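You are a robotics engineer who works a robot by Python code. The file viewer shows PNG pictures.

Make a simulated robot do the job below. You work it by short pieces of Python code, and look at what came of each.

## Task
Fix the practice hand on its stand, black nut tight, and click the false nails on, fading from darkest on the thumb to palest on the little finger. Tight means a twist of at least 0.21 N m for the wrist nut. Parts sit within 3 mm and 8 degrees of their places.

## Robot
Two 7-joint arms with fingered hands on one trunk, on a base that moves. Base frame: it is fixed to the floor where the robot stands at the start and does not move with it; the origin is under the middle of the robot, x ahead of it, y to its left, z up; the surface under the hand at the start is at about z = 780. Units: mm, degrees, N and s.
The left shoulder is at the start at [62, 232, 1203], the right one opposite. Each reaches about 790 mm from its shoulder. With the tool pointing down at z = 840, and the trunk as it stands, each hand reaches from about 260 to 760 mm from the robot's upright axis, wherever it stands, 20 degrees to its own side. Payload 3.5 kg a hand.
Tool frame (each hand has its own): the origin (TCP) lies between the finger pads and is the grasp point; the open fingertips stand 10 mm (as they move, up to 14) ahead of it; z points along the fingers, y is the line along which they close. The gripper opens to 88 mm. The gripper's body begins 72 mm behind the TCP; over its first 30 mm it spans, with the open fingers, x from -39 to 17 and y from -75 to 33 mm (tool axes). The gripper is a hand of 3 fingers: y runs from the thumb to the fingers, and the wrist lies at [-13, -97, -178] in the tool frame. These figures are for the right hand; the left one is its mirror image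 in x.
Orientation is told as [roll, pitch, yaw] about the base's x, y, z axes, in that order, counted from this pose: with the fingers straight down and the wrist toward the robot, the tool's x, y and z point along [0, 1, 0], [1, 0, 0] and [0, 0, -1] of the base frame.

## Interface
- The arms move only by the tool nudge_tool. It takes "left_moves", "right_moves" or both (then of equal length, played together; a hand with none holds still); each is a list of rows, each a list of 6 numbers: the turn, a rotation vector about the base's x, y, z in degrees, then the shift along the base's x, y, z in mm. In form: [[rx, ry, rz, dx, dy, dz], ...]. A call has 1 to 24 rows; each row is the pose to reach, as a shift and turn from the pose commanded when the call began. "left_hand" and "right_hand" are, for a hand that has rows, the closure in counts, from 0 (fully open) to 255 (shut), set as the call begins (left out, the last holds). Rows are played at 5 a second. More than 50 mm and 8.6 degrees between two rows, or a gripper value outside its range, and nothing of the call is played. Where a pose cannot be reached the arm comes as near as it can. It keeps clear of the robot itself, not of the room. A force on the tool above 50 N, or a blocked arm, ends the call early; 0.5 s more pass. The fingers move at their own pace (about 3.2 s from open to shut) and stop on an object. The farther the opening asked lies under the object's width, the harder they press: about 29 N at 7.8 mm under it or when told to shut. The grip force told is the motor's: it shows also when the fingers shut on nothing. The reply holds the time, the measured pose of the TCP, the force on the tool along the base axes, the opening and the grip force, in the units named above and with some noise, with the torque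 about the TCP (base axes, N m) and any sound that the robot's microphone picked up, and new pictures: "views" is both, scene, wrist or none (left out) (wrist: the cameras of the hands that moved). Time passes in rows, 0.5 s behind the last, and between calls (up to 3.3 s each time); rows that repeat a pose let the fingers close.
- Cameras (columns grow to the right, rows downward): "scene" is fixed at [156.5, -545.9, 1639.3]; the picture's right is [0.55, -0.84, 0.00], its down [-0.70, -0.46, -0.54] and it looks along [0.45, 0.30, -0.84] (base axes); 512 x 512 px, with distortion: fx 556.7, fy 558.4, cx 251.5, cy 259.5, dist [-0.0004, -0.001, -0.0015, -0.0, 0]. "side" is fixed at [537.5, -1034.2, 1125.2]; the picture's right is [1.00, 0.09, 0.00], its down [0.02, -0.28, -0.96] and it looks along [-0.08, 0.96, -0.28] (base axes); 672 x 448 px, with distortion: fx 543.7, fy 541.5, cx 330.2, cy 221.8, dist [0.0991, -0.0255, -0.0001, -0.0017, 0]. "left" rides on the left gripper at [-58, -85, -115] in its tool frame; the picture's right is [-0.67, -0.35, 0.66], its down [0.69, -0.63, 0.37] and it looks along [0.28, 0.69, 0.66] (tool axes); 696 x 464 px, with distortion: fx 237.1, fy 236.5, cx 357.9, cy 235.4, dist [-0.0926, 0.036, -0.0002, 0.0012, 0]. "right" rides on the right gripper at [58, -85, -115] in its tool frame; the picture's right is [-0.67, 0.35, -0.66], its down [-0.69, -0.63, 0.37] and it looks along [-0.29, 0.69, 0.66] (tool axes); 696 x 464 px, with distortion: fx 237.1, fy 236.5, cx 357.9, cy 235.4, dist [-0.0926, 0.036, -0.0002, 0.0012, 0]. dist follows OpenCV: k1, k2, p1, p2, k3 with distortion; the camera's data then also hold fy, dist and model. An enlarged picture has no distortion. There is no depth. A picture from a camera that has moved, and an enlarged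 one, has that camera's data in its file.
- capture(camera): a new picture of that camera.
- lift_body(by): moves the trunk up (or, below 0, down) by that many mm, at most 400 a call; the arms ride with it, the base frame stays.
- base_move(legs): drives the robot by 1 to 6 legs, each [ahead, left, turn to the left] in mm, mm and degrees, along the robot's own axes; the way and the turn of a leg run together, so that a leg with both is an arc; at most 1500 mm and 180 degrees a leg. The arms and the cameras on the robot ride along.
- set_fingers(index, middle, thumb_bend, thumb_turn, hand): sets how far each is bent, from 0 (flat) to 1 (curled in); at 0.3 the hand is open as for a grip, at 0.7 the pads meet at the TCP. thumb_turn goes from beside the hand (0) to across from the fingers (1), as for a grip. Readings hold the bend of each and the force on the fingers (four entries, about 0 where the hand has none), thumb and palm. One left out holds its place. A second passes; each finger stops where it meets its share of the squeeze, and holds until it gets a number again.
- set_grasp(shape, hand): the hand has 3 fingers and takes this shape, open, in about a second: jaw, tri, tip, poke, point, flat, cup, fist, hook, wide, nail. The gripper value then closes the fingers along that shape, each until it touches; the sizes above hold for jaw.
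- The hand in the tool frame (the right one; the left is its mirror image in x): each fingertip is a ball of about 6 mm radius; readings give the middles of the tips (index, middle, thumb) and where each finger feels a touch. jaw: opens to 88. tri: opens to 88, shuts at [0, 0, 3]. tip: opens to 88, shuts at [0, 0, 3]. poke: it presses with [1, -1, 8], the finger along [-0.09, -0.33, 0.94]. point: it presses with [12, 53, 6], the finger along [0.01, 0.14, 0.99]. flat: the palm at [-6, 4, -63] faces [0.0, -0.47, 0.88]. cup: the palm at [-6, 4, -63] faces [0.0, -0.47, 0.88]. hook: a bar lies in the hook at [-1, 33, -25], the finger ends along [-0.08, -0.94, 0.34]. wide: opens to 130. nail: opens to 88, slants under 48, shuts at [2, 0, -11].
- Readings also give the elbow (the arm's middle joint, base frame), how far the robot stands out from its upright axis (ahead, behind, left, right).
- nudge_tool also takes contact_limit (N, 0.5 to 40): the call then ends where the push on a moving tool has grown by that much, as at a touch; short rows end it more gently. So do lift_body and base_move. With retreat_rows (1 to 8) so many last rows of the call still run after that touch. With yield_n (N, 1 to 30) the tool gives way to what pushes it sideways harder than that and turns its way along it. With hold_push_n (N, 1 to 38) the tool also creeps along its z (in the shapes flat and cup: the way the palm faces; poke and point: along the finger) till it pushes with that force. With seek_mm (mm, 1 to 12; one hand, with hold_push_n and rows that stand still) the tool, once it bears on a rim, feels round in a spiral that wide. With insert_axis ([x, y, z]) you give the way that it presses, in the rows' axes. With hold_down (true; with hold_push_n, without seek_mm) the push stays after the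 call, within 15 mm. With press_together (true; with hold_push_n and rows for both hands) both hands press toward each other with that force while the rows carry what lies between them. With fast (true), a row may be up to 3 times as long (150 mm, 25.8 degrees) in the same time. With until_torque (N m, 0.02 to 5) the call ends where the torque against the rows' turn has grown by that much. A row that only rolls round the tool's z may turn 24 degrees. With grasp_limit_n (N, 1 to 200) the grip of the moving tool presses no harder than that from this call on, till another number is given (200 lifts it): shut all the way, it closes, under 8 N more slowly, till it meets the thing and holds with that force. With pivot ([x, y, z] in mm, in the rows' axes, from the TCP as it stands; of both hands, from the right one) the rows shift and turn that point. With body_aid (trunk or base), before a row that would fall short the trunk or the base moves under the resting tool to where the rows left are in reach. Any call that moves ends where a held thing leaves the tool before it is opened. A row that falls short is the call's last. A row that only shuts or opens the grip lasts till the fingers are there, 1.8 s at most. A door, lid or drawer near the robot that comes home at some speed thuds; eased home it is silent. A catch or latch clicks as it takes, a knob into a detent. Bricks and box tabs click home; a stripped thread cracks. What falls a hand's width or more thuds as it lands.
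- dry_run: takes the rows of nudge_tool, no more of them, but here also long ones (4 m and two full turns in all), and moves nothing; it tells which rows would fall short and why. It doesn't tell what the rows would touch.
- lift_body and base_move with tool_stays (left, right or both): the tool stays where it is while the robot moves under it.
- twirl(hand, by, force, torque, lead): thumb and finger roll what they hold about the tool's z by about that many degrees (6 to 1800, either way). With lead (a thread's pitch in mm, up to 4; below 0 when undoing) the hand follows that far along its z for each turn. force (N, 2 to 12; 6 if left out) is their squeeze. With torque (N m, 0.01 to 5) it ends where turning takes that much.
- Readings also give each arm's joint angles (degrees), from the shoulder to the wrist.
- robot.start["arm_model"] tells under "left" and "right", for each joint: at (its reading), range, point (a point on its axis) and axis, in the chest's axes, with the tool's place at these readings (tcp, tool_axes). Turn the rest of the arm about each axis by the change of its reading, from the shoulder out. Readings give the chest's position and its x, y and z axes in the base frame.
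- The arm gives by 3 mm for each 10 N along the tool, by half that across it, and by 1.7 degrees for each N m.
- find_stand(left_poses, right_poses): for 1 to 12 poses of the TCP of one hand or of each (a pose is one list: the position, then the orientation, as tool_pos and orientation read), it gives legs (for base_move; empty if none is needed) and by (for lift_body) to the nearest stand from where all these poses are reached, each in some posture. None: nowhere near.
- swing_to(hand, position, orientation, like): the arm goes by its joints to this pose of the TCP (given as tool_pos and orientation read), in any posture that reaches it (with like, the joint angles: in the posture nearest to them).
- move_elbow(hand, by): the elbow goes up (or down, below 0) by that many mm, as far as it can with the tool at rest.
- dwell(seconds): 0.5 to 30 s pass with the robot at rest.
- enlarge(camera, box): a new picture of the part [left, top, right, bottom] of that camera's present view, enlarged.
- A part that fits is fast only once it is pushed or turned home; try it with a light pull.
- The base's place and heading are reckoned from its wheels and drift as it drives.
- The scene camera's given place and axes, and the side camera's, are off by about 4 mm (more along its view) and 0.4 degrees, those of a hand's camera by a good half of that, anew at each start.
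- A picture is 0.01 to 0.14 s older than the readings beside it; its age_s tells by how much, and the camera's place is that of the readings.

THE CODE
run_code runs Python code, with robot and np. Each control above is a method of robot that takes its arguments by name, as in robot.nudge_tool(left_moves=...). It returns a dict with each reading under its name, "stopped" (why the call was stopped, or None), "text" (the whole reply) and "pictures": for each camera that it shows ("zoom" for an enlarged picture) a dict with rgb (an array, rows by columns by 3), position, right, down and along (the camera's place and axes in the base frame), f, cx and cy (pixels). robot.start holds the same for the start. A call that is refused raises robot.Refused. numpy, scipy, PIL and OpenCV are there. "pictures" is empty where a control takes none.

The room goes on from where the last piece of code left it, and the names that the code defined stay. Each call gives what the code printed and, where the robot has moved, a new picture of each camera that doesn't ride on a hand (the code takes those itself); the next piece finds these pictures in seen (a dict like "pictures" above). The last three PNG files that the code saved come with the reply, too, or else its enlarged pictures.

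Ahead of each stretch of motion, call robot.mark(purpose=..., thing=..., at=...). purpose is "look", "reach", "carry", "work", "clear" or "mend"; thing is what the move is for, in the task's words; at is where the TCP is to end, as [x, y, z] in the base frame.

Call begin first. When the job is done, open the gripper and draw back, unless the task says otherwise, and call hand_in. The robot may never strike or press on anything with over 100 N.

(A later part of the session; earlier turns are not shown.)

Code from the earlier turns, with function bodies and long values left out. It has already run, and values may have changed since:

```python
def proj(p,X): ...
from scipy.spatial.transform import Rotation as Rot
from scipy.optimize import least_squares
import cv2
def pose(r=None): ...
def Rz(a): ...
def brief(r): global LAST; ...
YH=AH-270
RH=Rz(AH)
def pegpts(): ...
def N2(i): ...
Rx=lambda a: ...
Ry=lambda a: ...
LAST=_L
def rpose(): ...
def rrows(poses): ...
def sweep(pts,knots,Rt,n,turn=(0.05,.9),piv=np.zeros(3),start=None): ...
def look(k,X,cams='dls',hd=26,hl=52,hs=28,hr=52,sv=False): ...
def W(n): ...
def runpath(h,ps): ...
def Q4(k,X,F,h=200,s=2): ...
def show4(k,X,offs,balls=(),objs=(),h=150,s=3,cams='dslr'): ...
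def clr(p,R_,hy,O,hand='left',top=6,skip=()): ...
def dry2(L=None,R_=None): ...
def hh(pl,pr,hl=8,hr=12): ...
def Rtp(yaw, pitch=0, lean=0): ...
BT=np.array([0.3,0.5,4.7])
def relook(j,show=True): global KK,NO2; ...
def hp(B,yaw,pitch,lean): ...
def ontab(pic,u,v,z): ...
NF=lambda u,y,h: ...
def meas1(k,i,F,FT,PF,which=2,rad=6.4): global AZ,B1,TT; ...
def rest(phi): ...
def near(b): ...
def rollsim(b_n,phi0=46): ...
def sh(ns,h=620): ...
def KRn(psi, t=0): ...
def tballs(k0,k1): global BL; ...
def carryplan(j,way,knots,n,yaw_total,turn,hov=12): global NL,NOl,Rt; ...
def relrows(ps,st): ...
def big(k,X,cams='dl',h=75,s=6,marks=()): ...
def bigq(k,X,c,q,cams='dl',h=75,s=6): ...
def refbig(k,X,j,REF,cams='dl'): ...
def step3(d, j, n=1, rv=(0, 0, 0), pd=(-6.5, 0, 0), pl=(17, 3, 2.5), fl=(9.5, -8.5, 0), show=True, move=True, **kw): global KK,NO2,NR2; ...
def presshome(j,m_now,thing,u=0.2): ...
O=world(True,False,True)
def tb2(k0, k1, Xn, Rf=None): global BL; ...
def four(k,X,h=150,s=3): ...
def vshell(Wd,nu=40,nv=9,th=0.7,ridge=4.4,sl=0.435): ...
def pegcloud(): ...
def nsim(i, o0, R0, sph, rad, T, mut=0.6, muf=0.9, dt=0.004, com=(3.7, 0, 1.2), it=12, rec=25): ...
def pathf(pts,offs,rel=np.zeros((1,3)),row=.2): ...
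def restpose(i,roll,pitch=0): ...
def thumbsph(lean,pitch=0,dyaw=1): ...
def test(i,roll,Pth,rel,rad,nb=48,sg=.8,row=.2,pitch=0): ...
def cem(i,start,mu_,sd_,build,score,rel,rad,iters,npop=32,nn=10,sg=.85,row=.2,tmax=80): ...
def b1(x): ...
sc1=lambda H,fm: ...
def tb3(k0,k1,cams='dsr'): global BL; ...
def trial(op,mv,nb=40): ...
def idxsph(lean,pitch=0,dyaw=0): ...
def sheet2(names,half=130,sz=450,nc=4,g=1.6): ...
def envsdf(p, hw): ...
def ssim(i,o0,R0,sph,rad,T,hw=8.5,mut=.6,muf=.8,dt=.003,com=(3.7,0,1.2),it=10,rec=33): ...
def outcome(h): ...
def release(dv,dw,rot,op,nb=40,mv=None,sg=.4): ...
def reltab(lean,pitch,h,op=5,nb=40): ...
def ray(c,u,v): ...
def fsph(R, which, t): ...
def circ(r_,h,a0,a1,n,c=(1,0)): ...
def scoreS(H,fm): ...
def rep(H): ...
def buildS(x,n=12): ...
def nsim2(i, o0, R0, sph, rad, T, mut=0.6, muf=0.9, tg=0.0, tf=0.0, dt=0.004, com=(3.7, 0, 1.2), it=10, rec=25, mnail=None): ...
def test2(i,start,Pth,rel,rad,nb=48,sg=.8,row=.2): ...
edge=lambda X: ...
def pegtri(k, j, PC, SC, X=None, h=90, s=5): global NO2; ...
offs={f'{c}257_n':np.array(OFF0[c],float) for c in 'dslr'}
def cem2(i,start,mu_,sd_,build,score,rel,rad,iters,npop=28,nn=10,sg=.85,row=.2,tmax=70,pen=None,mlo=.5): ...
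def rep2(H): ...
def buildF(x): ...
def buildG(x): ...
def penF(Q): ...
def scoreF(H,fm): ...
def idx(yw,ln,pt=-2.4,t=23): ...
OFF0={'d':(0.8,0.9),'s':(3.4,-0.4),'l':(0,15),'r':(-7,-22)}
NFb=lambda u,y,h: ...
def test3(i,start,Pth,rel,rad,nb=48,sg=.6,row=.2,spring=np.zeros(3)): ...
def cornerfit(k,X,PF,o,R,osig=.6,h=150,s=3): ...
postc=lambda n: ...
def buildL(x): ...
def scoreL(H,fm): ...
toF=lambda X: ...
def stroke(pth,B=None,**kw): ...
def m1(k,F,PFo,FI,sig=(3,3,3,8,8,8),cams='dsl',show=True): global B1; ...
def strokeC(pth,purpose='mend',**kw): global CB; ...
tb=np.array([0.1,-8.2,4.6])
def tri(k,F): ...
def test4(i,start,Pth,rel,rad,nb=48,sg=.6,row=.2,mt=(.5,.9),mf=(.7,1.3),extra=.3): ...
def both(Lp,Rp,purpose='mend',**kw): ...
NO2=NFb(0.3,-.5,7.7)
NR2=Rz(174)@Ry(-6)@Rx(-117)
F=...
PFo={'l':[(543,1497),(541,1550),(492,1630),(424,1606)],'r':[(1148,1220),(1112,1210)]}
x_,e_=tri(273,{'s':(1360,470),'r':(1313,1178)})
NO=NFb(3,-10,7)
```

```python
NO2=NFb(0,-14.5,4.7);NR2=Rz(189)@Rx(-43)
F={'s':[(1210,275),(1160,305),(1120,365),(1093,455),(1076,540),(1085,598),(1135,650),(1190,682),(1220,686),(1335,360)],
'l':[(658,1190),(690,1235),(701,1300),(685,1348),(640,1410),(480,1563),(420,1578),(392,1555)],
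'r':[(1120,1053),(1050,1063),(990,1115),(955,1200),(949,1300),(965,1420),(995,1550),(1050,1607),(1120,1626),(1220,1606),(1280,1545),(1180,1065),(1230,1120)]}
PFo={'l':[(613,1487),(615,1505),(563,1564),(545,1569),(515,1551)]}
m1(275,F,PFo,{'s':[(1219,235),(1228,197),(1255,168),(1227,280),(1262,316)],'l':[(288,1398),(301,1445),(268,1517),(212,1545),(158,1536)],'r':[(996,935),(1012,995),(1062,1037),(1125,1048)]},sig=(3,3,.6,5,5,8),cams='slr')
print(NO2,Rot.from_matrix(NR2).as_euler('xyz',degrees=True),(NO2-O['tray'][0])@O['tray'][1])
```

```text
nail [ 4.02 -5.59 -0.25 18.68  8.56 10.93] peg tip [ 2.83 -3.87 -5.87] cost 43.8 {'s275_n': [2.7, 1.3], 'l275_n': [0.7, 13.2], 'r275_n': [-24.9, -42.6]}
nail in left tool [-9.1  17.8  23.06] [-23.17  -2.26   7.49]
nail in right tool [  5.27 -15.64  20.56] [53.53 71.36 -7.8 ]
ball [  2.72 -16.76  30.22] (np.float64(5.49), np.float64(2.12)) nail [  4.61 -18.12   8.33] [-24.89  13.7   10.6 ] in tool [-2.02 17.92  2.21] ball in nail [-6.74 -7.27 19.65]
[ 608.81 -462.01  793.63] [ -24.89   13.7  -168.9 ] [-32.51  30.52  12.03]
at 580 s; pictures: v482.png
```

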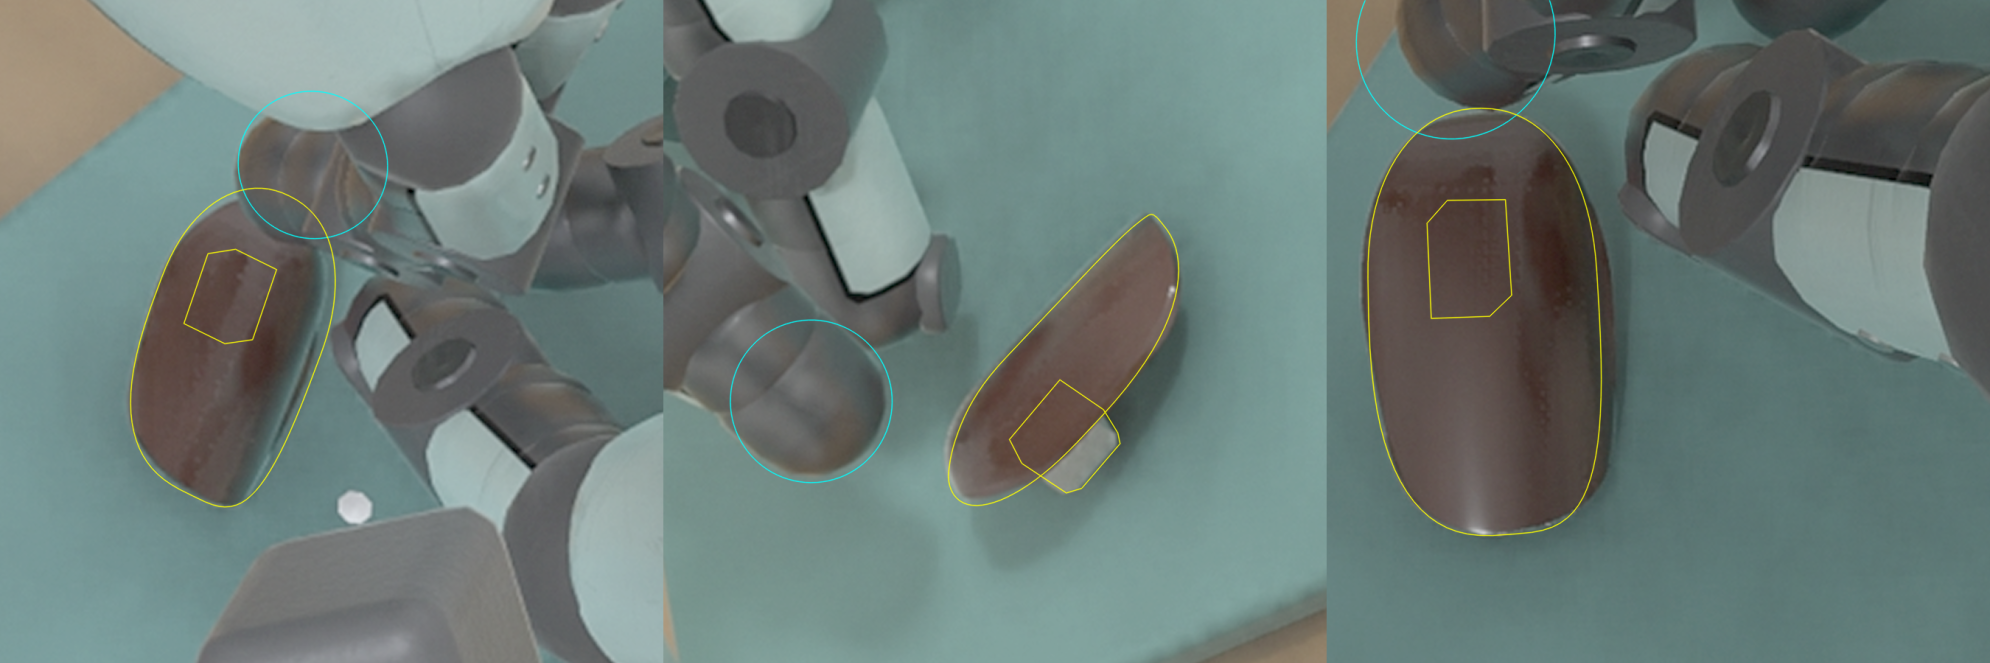

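```python
o_,R_=restpose(2,-50,0);H,_=nsim2(2,o_[None],R_[None],lambda t:np.array([[[0,0,99.]]]),[5.],.8);print(H[-1]);rs=H[-1,0]
NO2=NFb(1,-16.5,rs[2]);NR2=Rz(190)@Ry(rs[4])@Rx(rs[3])
F['r']+=[(1275,1215),(1291,1330),(1292,1430)];F['s']+=[(1329,470),(1300,555)]
m1(275,F,PFo,{'s':[(1219,235),(1228,197),(1255,168),(1227,280),(1262,316)],'l':[(288,1398),(301,1445),(268,1517),(212,1545),(158,1536)],'r':[(996,935),(1012,995),(1062,1037),(1125,1048)]},sig=(2,2,2,2,2,3),cams='slr')
print(NO2,Rot.from_matrix(NR2).as_euler('xyz',degrees=True),(NO2-O['tray'][0])@O['tray'][1])
```

```text
[[  0.17  -0.67   5.29 -43.23   1.57   0.22]]
nail [ 4.07 -4.71  1.34 15.01  6.99  6.96] peg tip [ 3.18 -3.25 -4.42] cost 99.2 {'s275_n': [3.5, 1.2], 'l275_n': [2.4, 16.8], 'r275_n': [-20.3, -44.5]}
nail in left tool [-9.75 17.5  21.84] [-26.55  -4.49   6.03]
nail in right tool [  5.92 -16.58  19.75] [49.12 70.53 -7.7 ]
ball [  3.44 -16.7   31.12] (np.float64(5.5), np.float64(1.74)) nail [  5.54 -18.29   9.37] [-28.62  11.42   9.75] in tool [-2.5  17.89  1.17] ball in nail [-6.07 -8.35 19.32]
[ 607.87 -461.85  794.67] [ -28.62   11.42 -169.75] [-32.38  29.57  13.07]
at 580 s; pictures: v483.png
```

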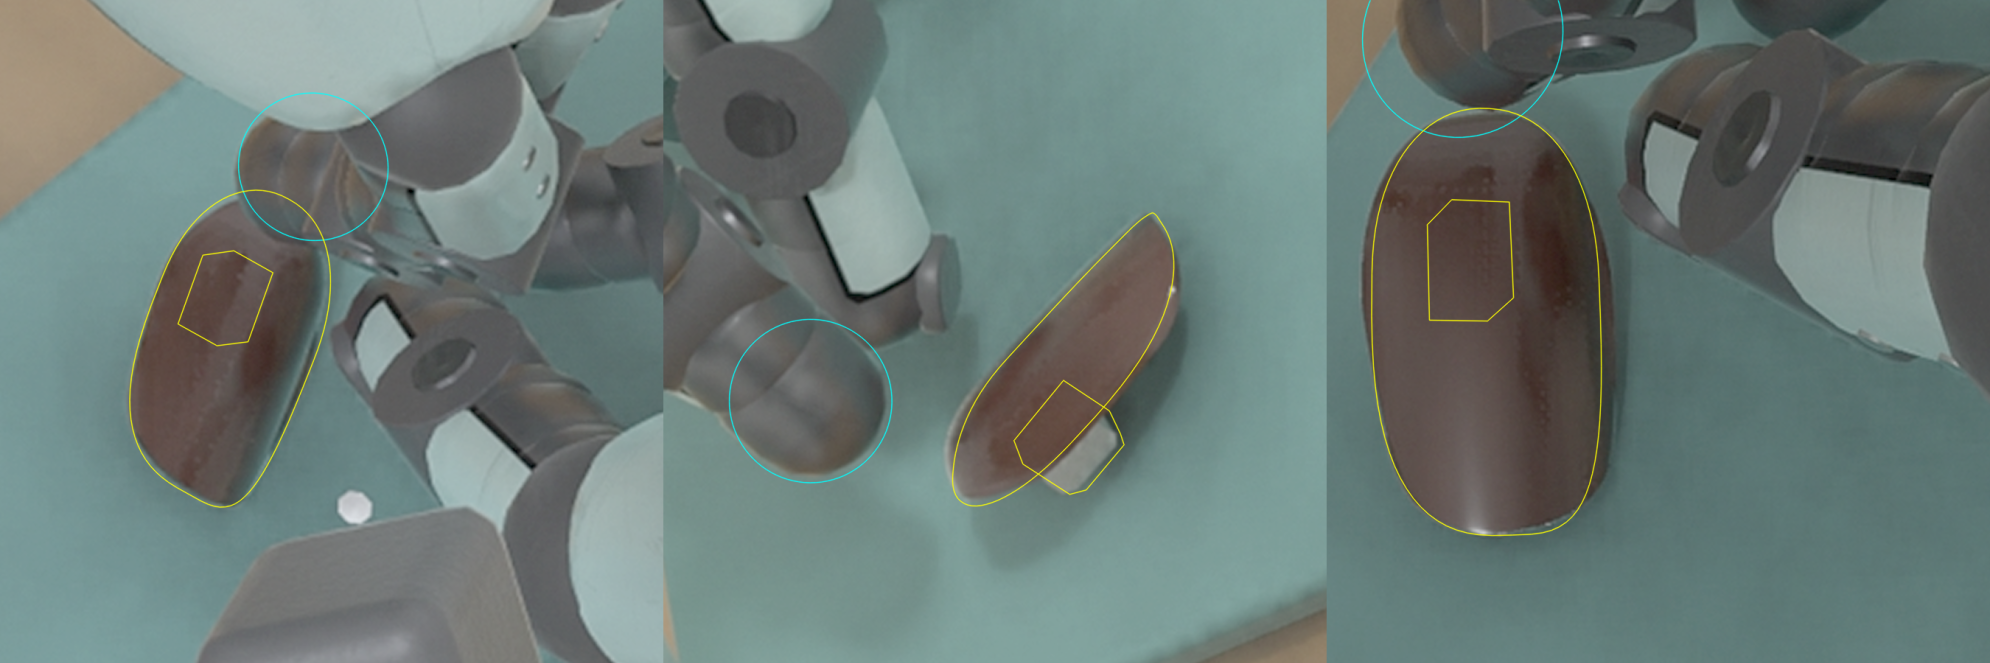

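```python
def hullfit(k,F,PFo,o,R,sig,osig={'d':.7,'s':.7,'l':8,'r':8}):
    global offs
    q=Q4(k,NO,F,150,3);qp=Q4(k,NO,PFo,150,3);ns=list(q);S_=N2(2)
    def hd(P_,pts):
        h=cv2.convexHull(P_.astype(np.float32),returnPoints=False)[:,0];A=P_[h];E=np.roll(A,-1,0)-A;n=np.c_[E[:,1],-E[:,0]];n/=np.linalg.norm(n,axis=1)[:,None]+1e-12
        if ((A.mean(0)-A)*n).sum(1).mean()>0:n=-n
        return ((np.array(pts)[:,None]-A)*n).sum(2).max(1)
    def f(x):
        R_=Rot.from_rotvec(np.radians(x[3:6])).as_matrix()@R;res=[x[:6]/sig]
        for j,n in enumerate(ns):
            of=x[6+2*j:8+2*j]+OFF0[n[0]];res+=[hd(proj(W(n),o+x[:3]+S_@R_.T)+of,q[n])/1.,x[6+2*j:8+2*j]/osig[n[0]]]
            if n in qp: res.append(hd(proj(W(n),o+x[:3]+pegpts()@R_.T)+of,qp[n])/.7)
        return np.concatenate(res)
    s_=least_squares(f,np.zeros(6+2*len(ns)),loss='soft_l1',diff_step=None);x=s_.x;offs={n:x[6+2*j:8+2*j]+OFF0[n[0]] for j,n in enumerate(ns)};print('cost',round(s_.cost,1),{n:v.round(1) for n,v in offs.items()})
    return o+x[:3],Rot.from_rotvec(np.radians(x[3:6])).as_matrix()@R
F['l']+=[(384,1505),(400,1460),(470,1370),(560,1275)]
for sg_ in((3,3,.3,1,1,5),(3,3,.3,6,6,5)):
    NO2,NR2=hullfit(275,F,PFo,NFb(1,-16.5,rs[2]),Rz(190)@Ry(rs[4])@Rx(rs[3]),np.array(sg_));print(toF(NO2),Rot.from_matrix(NR2).as_euler('xyz',degrees=True))
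    show4(275,NO,offs,[],[NO2+N2(2)@NR2.T,NO2+pegpts()@NR2.T],150,3,cams='slr')
```

```text
cost 93.7 {'s275_n': array([3. , 1.1]), 'l275_n': array([-3.1, 11. ]), 'r275_n': array([-23.4, -43.4])}
[  4.34 -18.33   7.57] [ -24.01   14.14 -168.56]
cost 66.1 {'s275_n': array([2.9, 1.1]), 'l275_n': array([-3.4, 10.2]), 'r275_n': array([-23.8, -43. ])}
[  4.17 -18.36   7.4 ] [ -22.51   15.1  -167.65]
at 580 s; pictures: v484.png, v485.png
```

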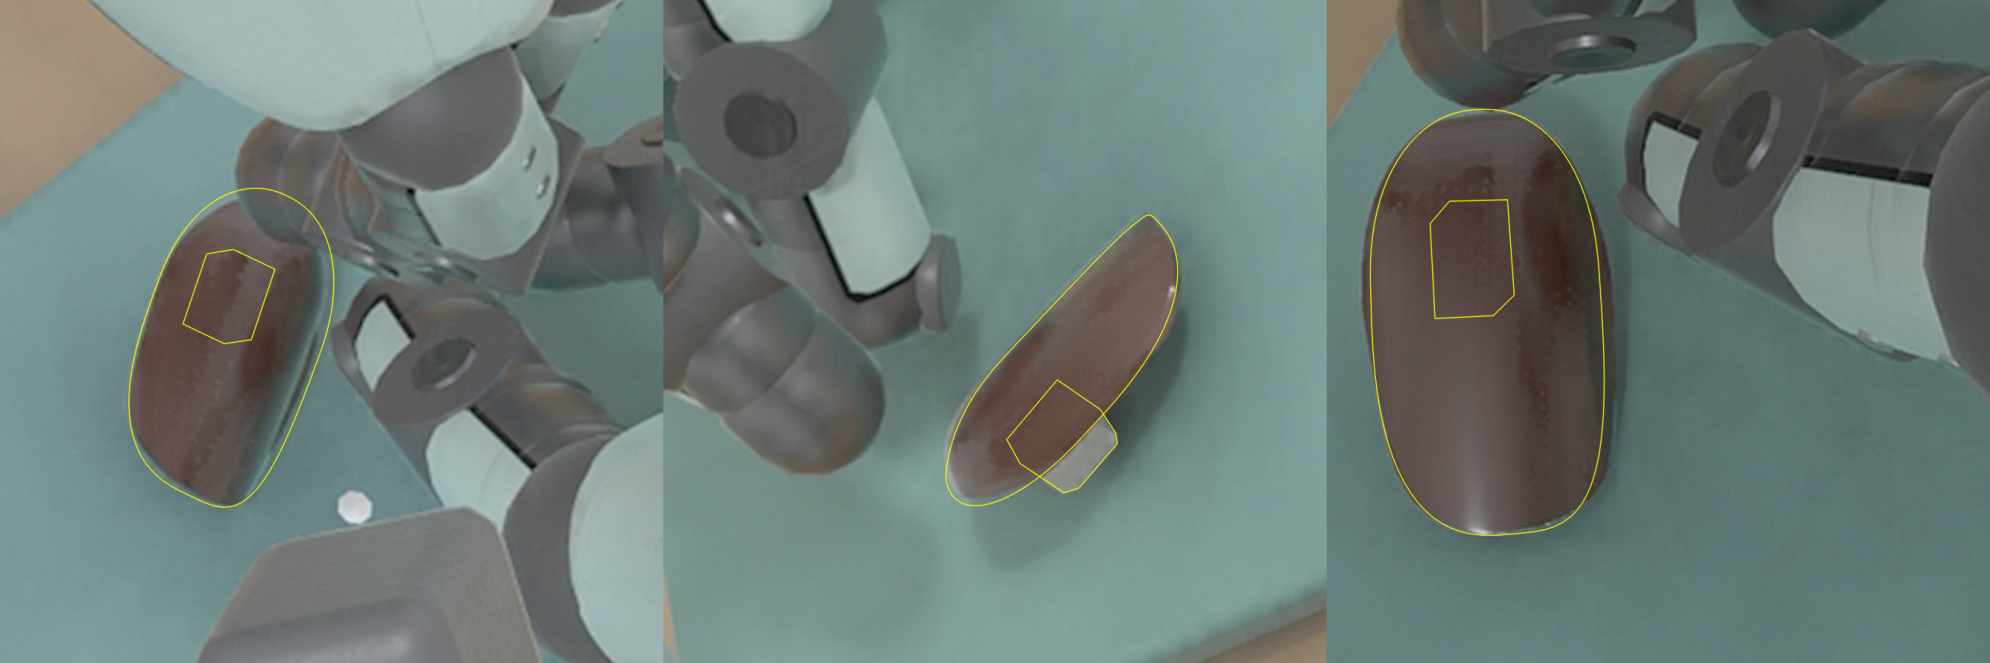

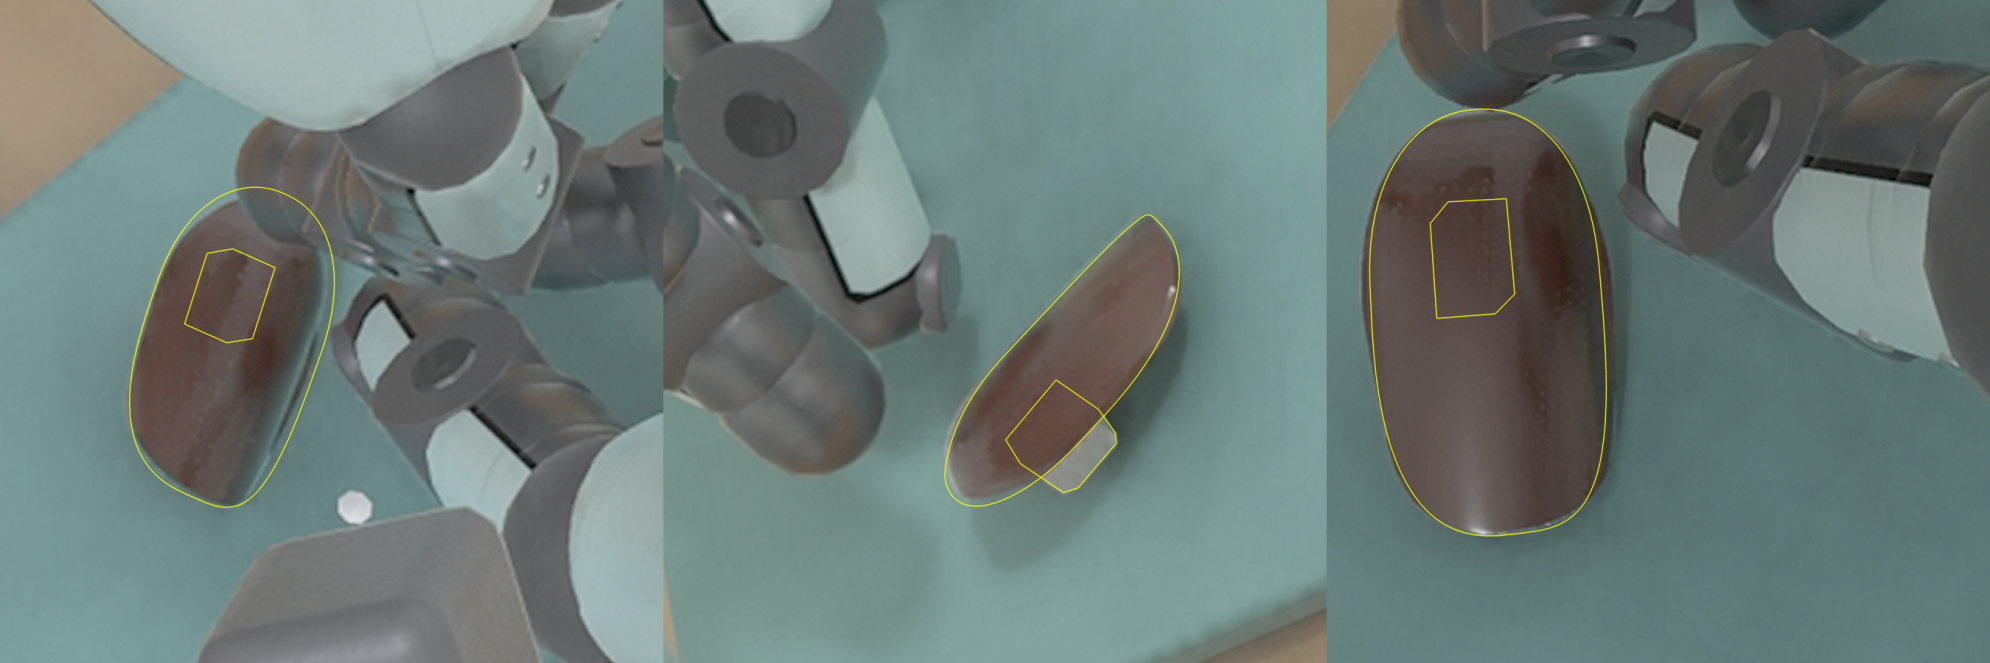

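```python
look(276,NO,'dlsr',hd=34);four(276,NO)
```

```text
at 580 s; pictures: v486.png
```

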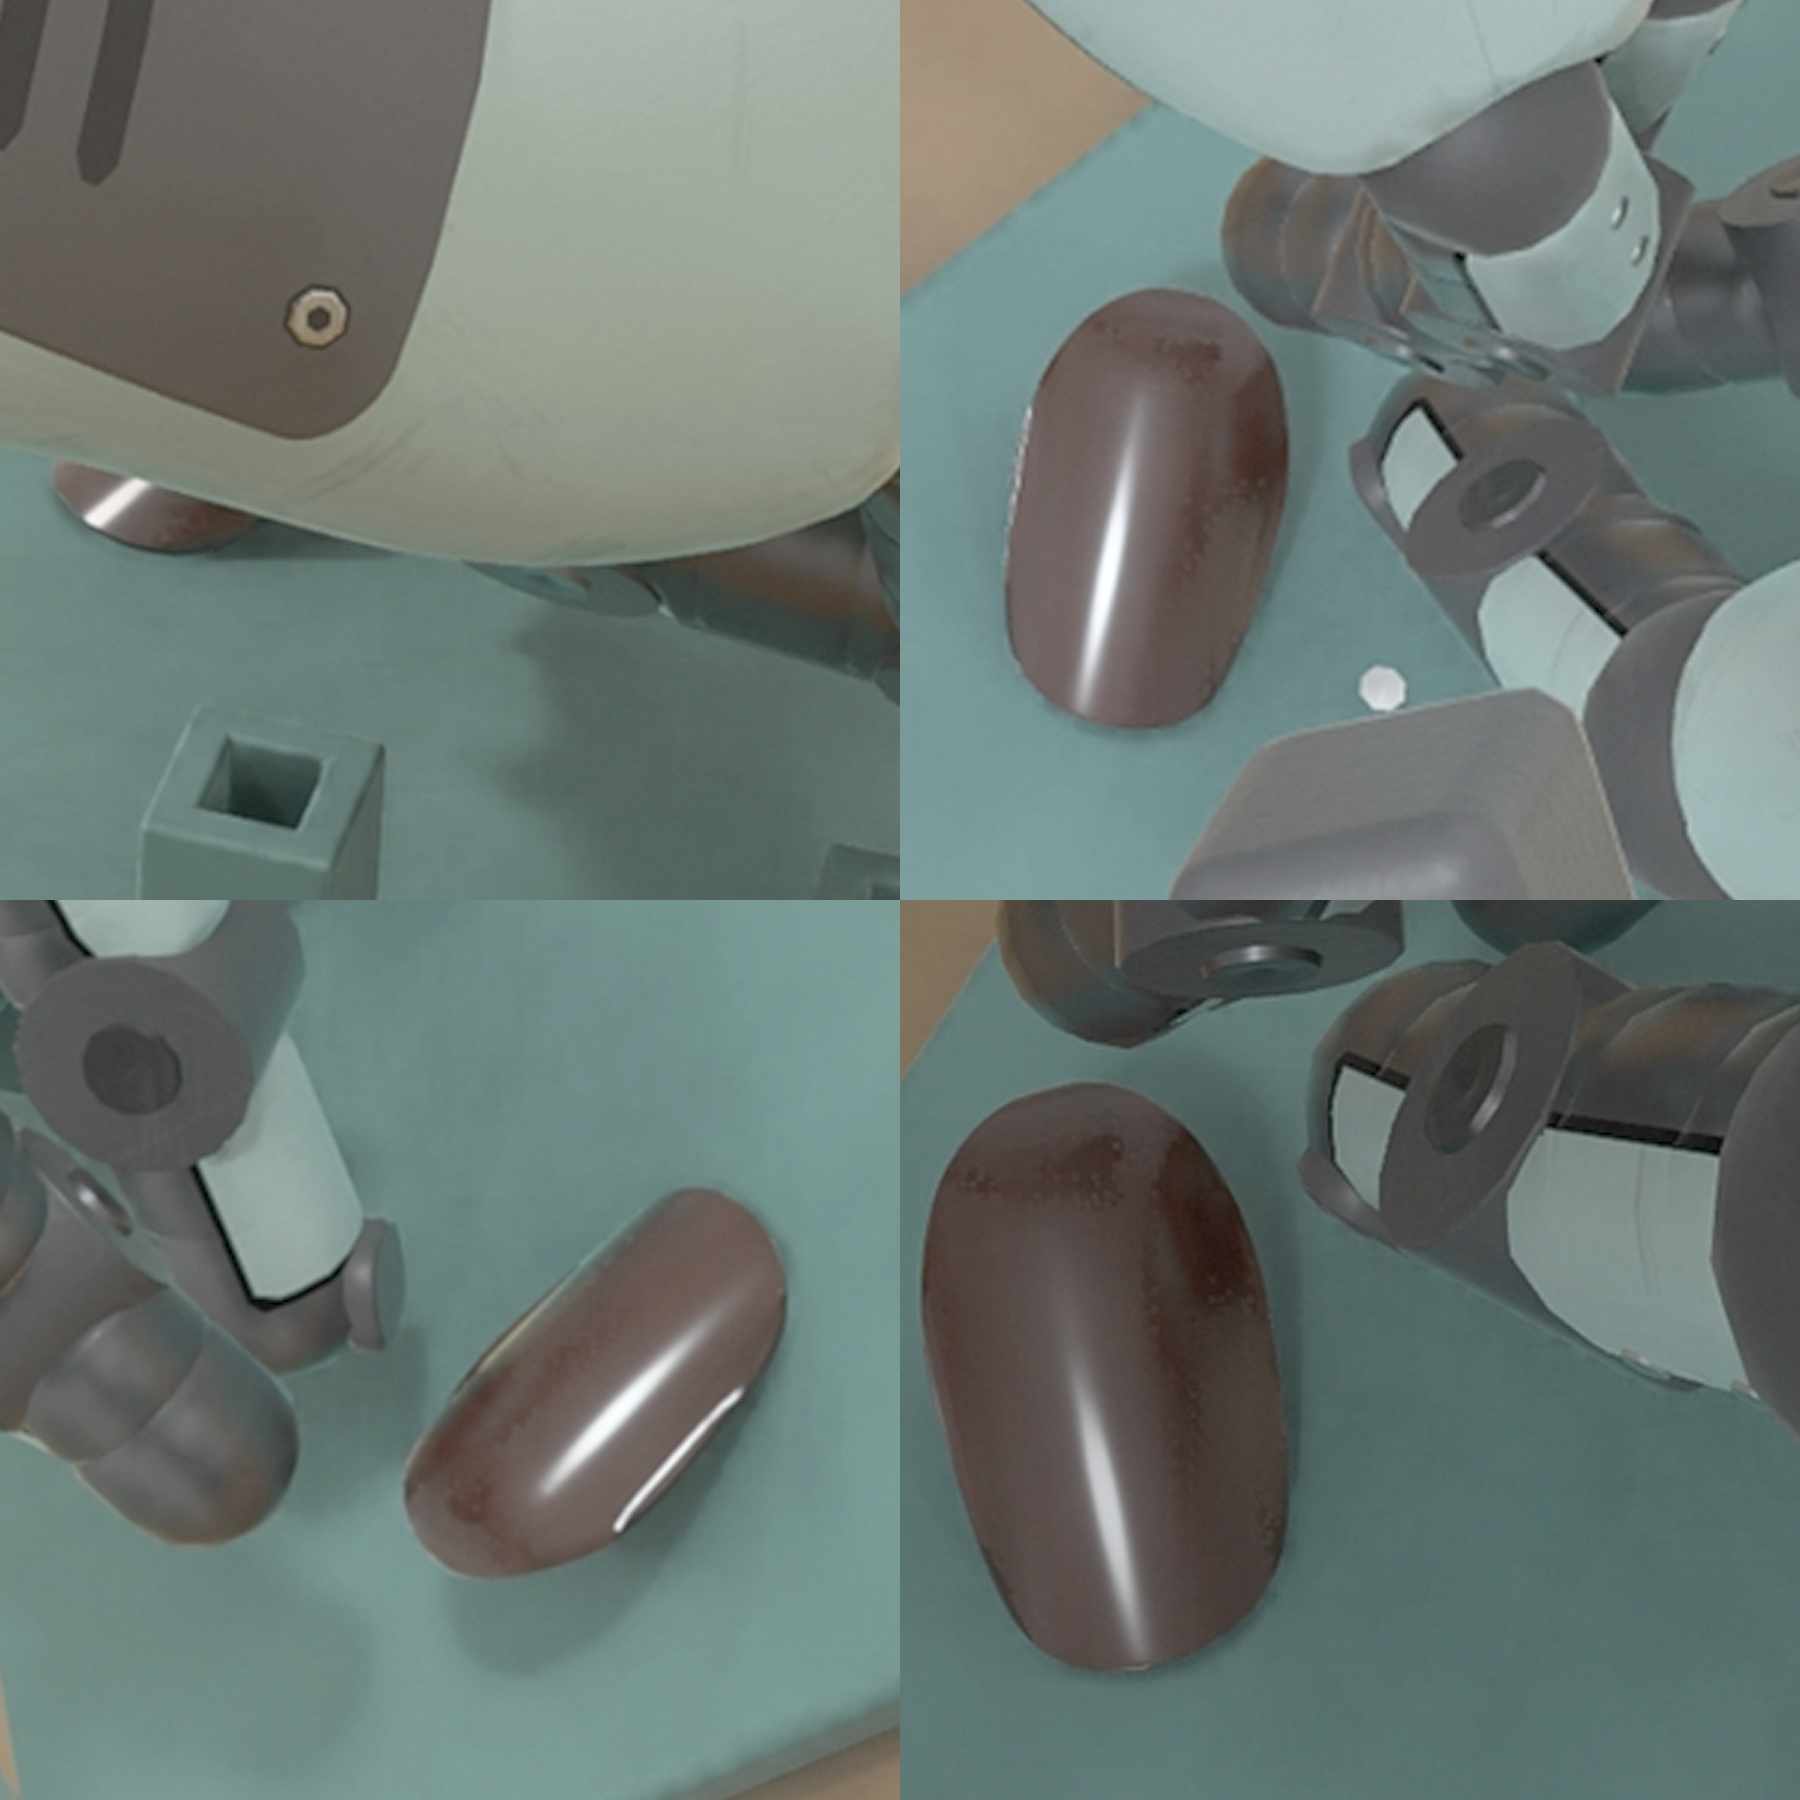

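```python
o_,R_=restpose(2,0,28);H,_=nsim2(2,o_[None],R_[None],lambda t:np.array([[[0,0,99.]]]),[5.],.6);print(H[-1]);ru=H[-1,0]
F={'d':[(53,470),(70,510),(120,541),(180,551),(235,532)],
's':[(1160,288),(1100,307),(1050,365),(1022,450),(1007,560),(1012,655),(1060,711),(1135,729),(1200,710),(1240,645),(1275,545),(1288,440),(1272,360),(1225,305)],
'l':[(700,1188),(760,1220),(786,1290),(765,1360),(700,1455),(615,1538),(500,1578),(440,1562),(404,1500),(425,1440),(490,1355),(580,1266),(650,1210)],
'r':[(1085,1083),(1010,1103),(945,1175),(922,1290),(940,1430),(985,1570),(1040,1652),(1120,1672),(1220,1632),(1280,1555),(1285,1420),(1262,1270),(1215,1165),(1150,1100)]}
NO2,NR2=hullfit(276,F,{},NFb(5,-20,ru[2]),Rz(200)@Ry(ru[4])@Rx(0),np.array([3,3,1,4,4,6]));print(toF(NO2),NO2,Rot.from_matrix(NR2).as_euler('xyz',degrees=True))
show4(276,NO,offs,[],[NO2+N2(2)@NR2.T,NO2+pegpts()@NR2.T],150,3,cams='dslr')
print(YH,RH)
```

```text
[[-0.03 -0.01  6.42  0.   27.73  0.02]]
cost 23.9 {'d276_n': array([1.6, 0.6]), 's276_n': array([2.6, 0.9]), 'l276_n': array([-15.8,   7.8]), 'r276_n': array([-11.9, -59.6])}
[  7.6  -21.04   5.55] [ 605.8  -459.11  790.85] [   0.23   27.7  -159.82]
-108.19999999999999 [[-0.95 -0.31  0.  ]
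 [ 0.31 -0.95  0.  ]
 [ 0.    0.    1.  ]]
at 580 s; pictures: v487.png
```

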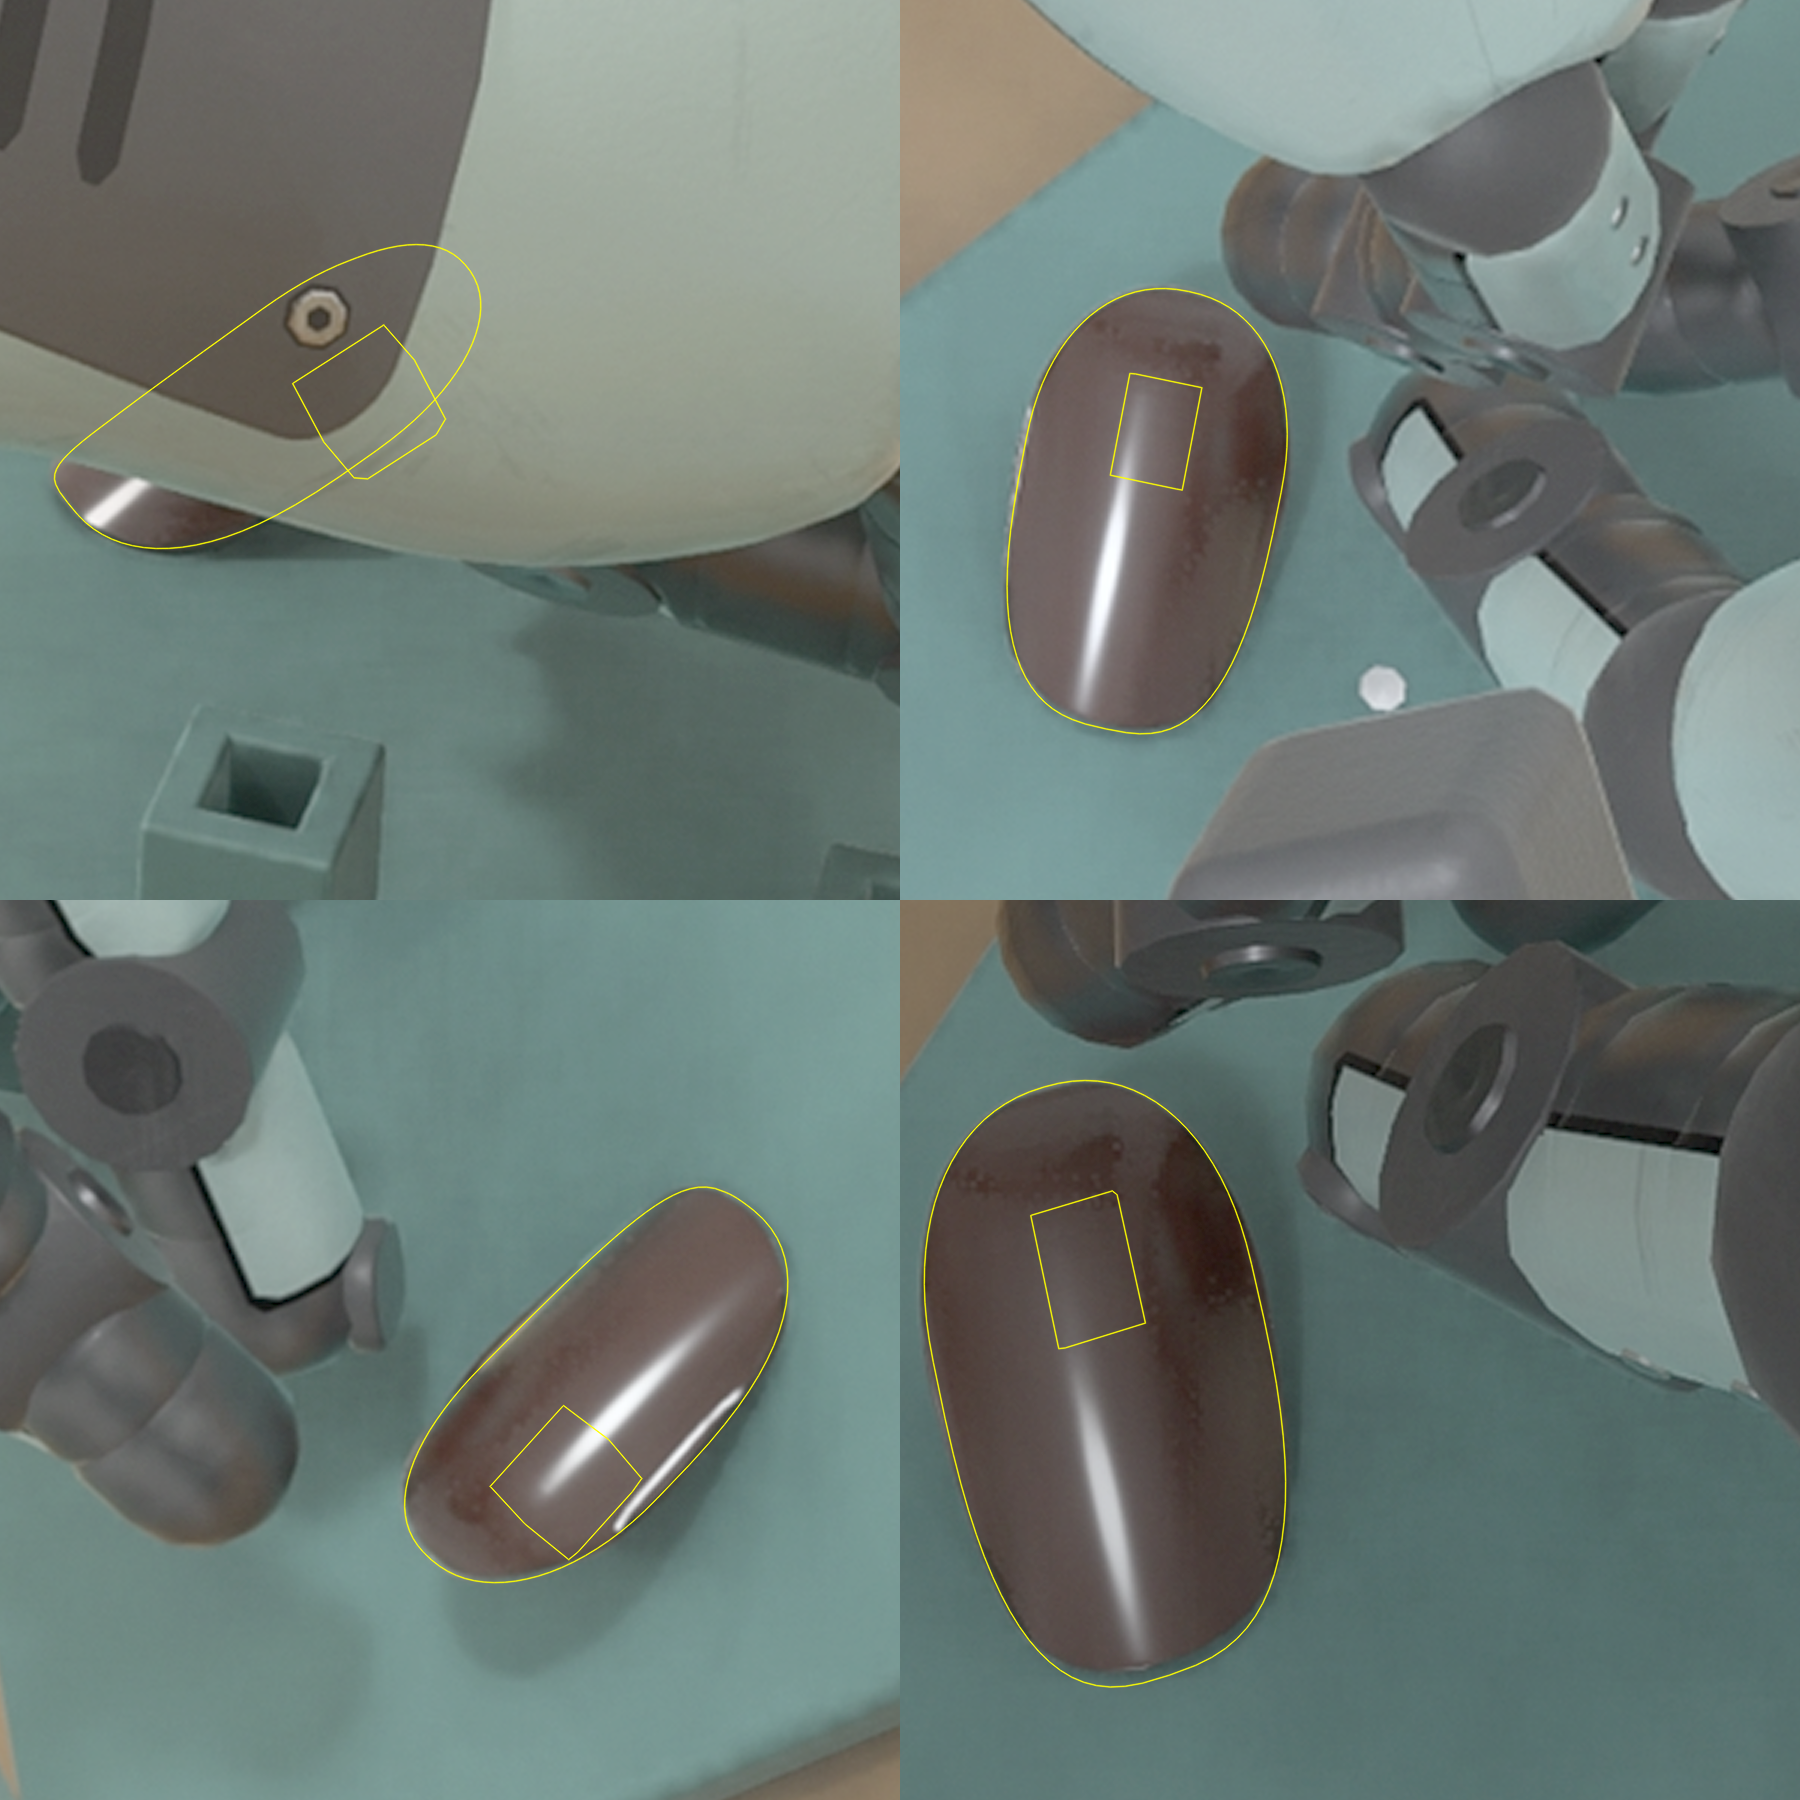

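```python
AZ=200.2;TT=785.1;NO2=NO2+[0.2,0,0.5];NOb=np.r_[NO2[:2],TT]
O['brown']=(np.r_[NFb(6,0,0)[:2],TT+7],Rz(AZ),np.array([12.5,7.9,7.]))
Rk=Rtp(AZ+90.7-360,-2.4,-50)
st0=pose(LAST);pr,Rr=rpose();m0=st0[0]+st0[1]@BT;print(toF(m0))
psl=sweep([m0+[0,0,3],NFb(0.5,-4,28),NFb(0.5,0,21),NFb(0.5,0,12)],[0,.2,.6,.8,1],Rk,14,turn=(.08,.8),piv=BT,start=st0)
psr=sweep([pr+[-6,-25,25],np.array([450,-600,890.])],[0,.22,1],Rtp(-5,0,-50),14,turn=(.15,1),start=(pr,Rr))
print(runpath('left',psl));print(runpath('right',psr));print(hh(psl,psr,19,30))
print([clr(p,R,19,O,top=1)[0] for p,R in psl]);print(clr(*psl[-1],19,O,top=12,skip=('brown',)));print([clr(p,R,9+3*i,O,'right',top=1)[0] for i,(p,R) in enumerate(psr)][:6]);print(dry2(psl,psr))
```

```text
[-10.18 -10.73  30.29]
err 0 minmg 27 endmg 27 zw 920 q [ 37.   4. -45.  63. -14. -49.  17.] elb [ 306. -167.  979.] wr [ 446. -411.  920.]
err 0 minmg 40 endmg 48 zw 922 q [ 24.  52. -36.  96. 102. -37.  27.] elb [  66. -801. 1047.] wr [ 341. -735.  995.]
[14, 14, 16, 18, 24, 29, 33, 41, 56, 62, 75, 90, 104, 112]
[(8.2, 'inail', 'brown'), (9.2, 'inail', 'brown'), (10.2, 'inail', 'brown'), (10.6, 'inail', 'brown'), (10.6, 'inail', 'brown'), (10.5, 'i0', 'brown'), (9.6, 'i0', 'brown'), (8.9, 'i0', 'brown'), (8.3, 'i0', 'brown'), (7.5, 'i0', 'brown'), (5.9, 'i0', 'brown'), (5.0, 'i0', 'brown'), (5.0, 'i0', 'brown'), (4.3, 'tnail', 'tray')]
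[(4.3, 'tnail', 'tray'), (4.5, 't0', 'tray'), (5.8, 'inail', 'tray'), (6.2, 'i0', 'tray'), (10.2, 'tnail', 'table'), (11.5, 'ij', 'tray'), (11.7, 't0', 'table'), (12.7, 'tj', 'tray'), (13.0, 'inail', 'table'), (13.4, 'i0', 'table'), (13.5, 'ij2', 'post3'), (13.5, 'i1', 'tray')]
[(5.8, 'tnail', 'brown'), (11.7, 'tnail', 'brown'), (19.2, 't0', 'post3'), (21.9, 't0', 'post3'), (28.6, 'inail', 'post4'), (37.1, 'tnail', 'post2')]
every row is in reach
at 580 s; pictures: scene, side
```

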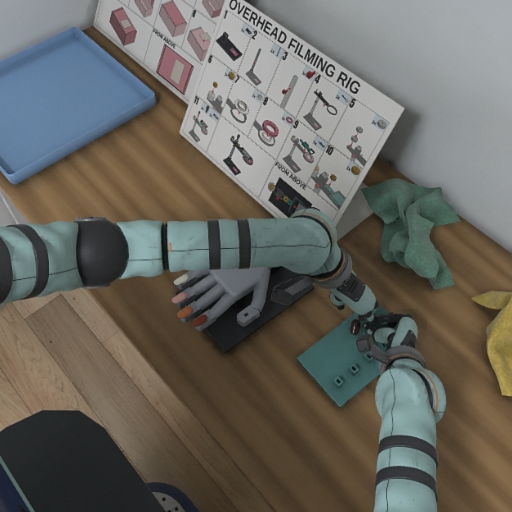

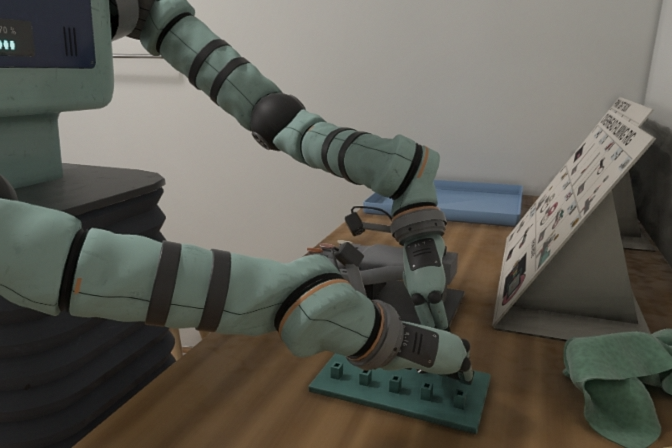

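```python
robot.mark(purpose='reach',thing='brown false nail',at=psl[-1][0].round().tolist())
r=robot.nudge_tool(left_moves=relrows(psl,st0),right_moves=rrows(psr),right_hand=0);brief(r)
NO=NFb(4,0,8)
look(277,NO,'dlsr',hd=34);four(277,NO)
```

```text
t: 583.7 | tool_pos: [600.9, -460.8, 798.7] | orientation: [49.7, -2.1, -69.0] | wrist_force: [0.4, 0.2, -0.6] | ft_torque: [-0.01, -0.02, -0.02] | finger_gap: 27.0 | gripper_force: 0.0 | finger forces: [0.0, 0.0, 0.1, 0.1, 0.0, 0.1] | fingertips: [[-0.1, 18.5, 3.5], [7.2, -2.9, -40.7], [0.1, -19.0, 1.5]] | joint angles: [36.9, 3.8, -44.6, 64.1, -13.0, -49.8, 16.1] | right joints allow a turn about the tool's z of: [0.0, -110.0]
at 584 s; pictures: scene, side, v488.png
```

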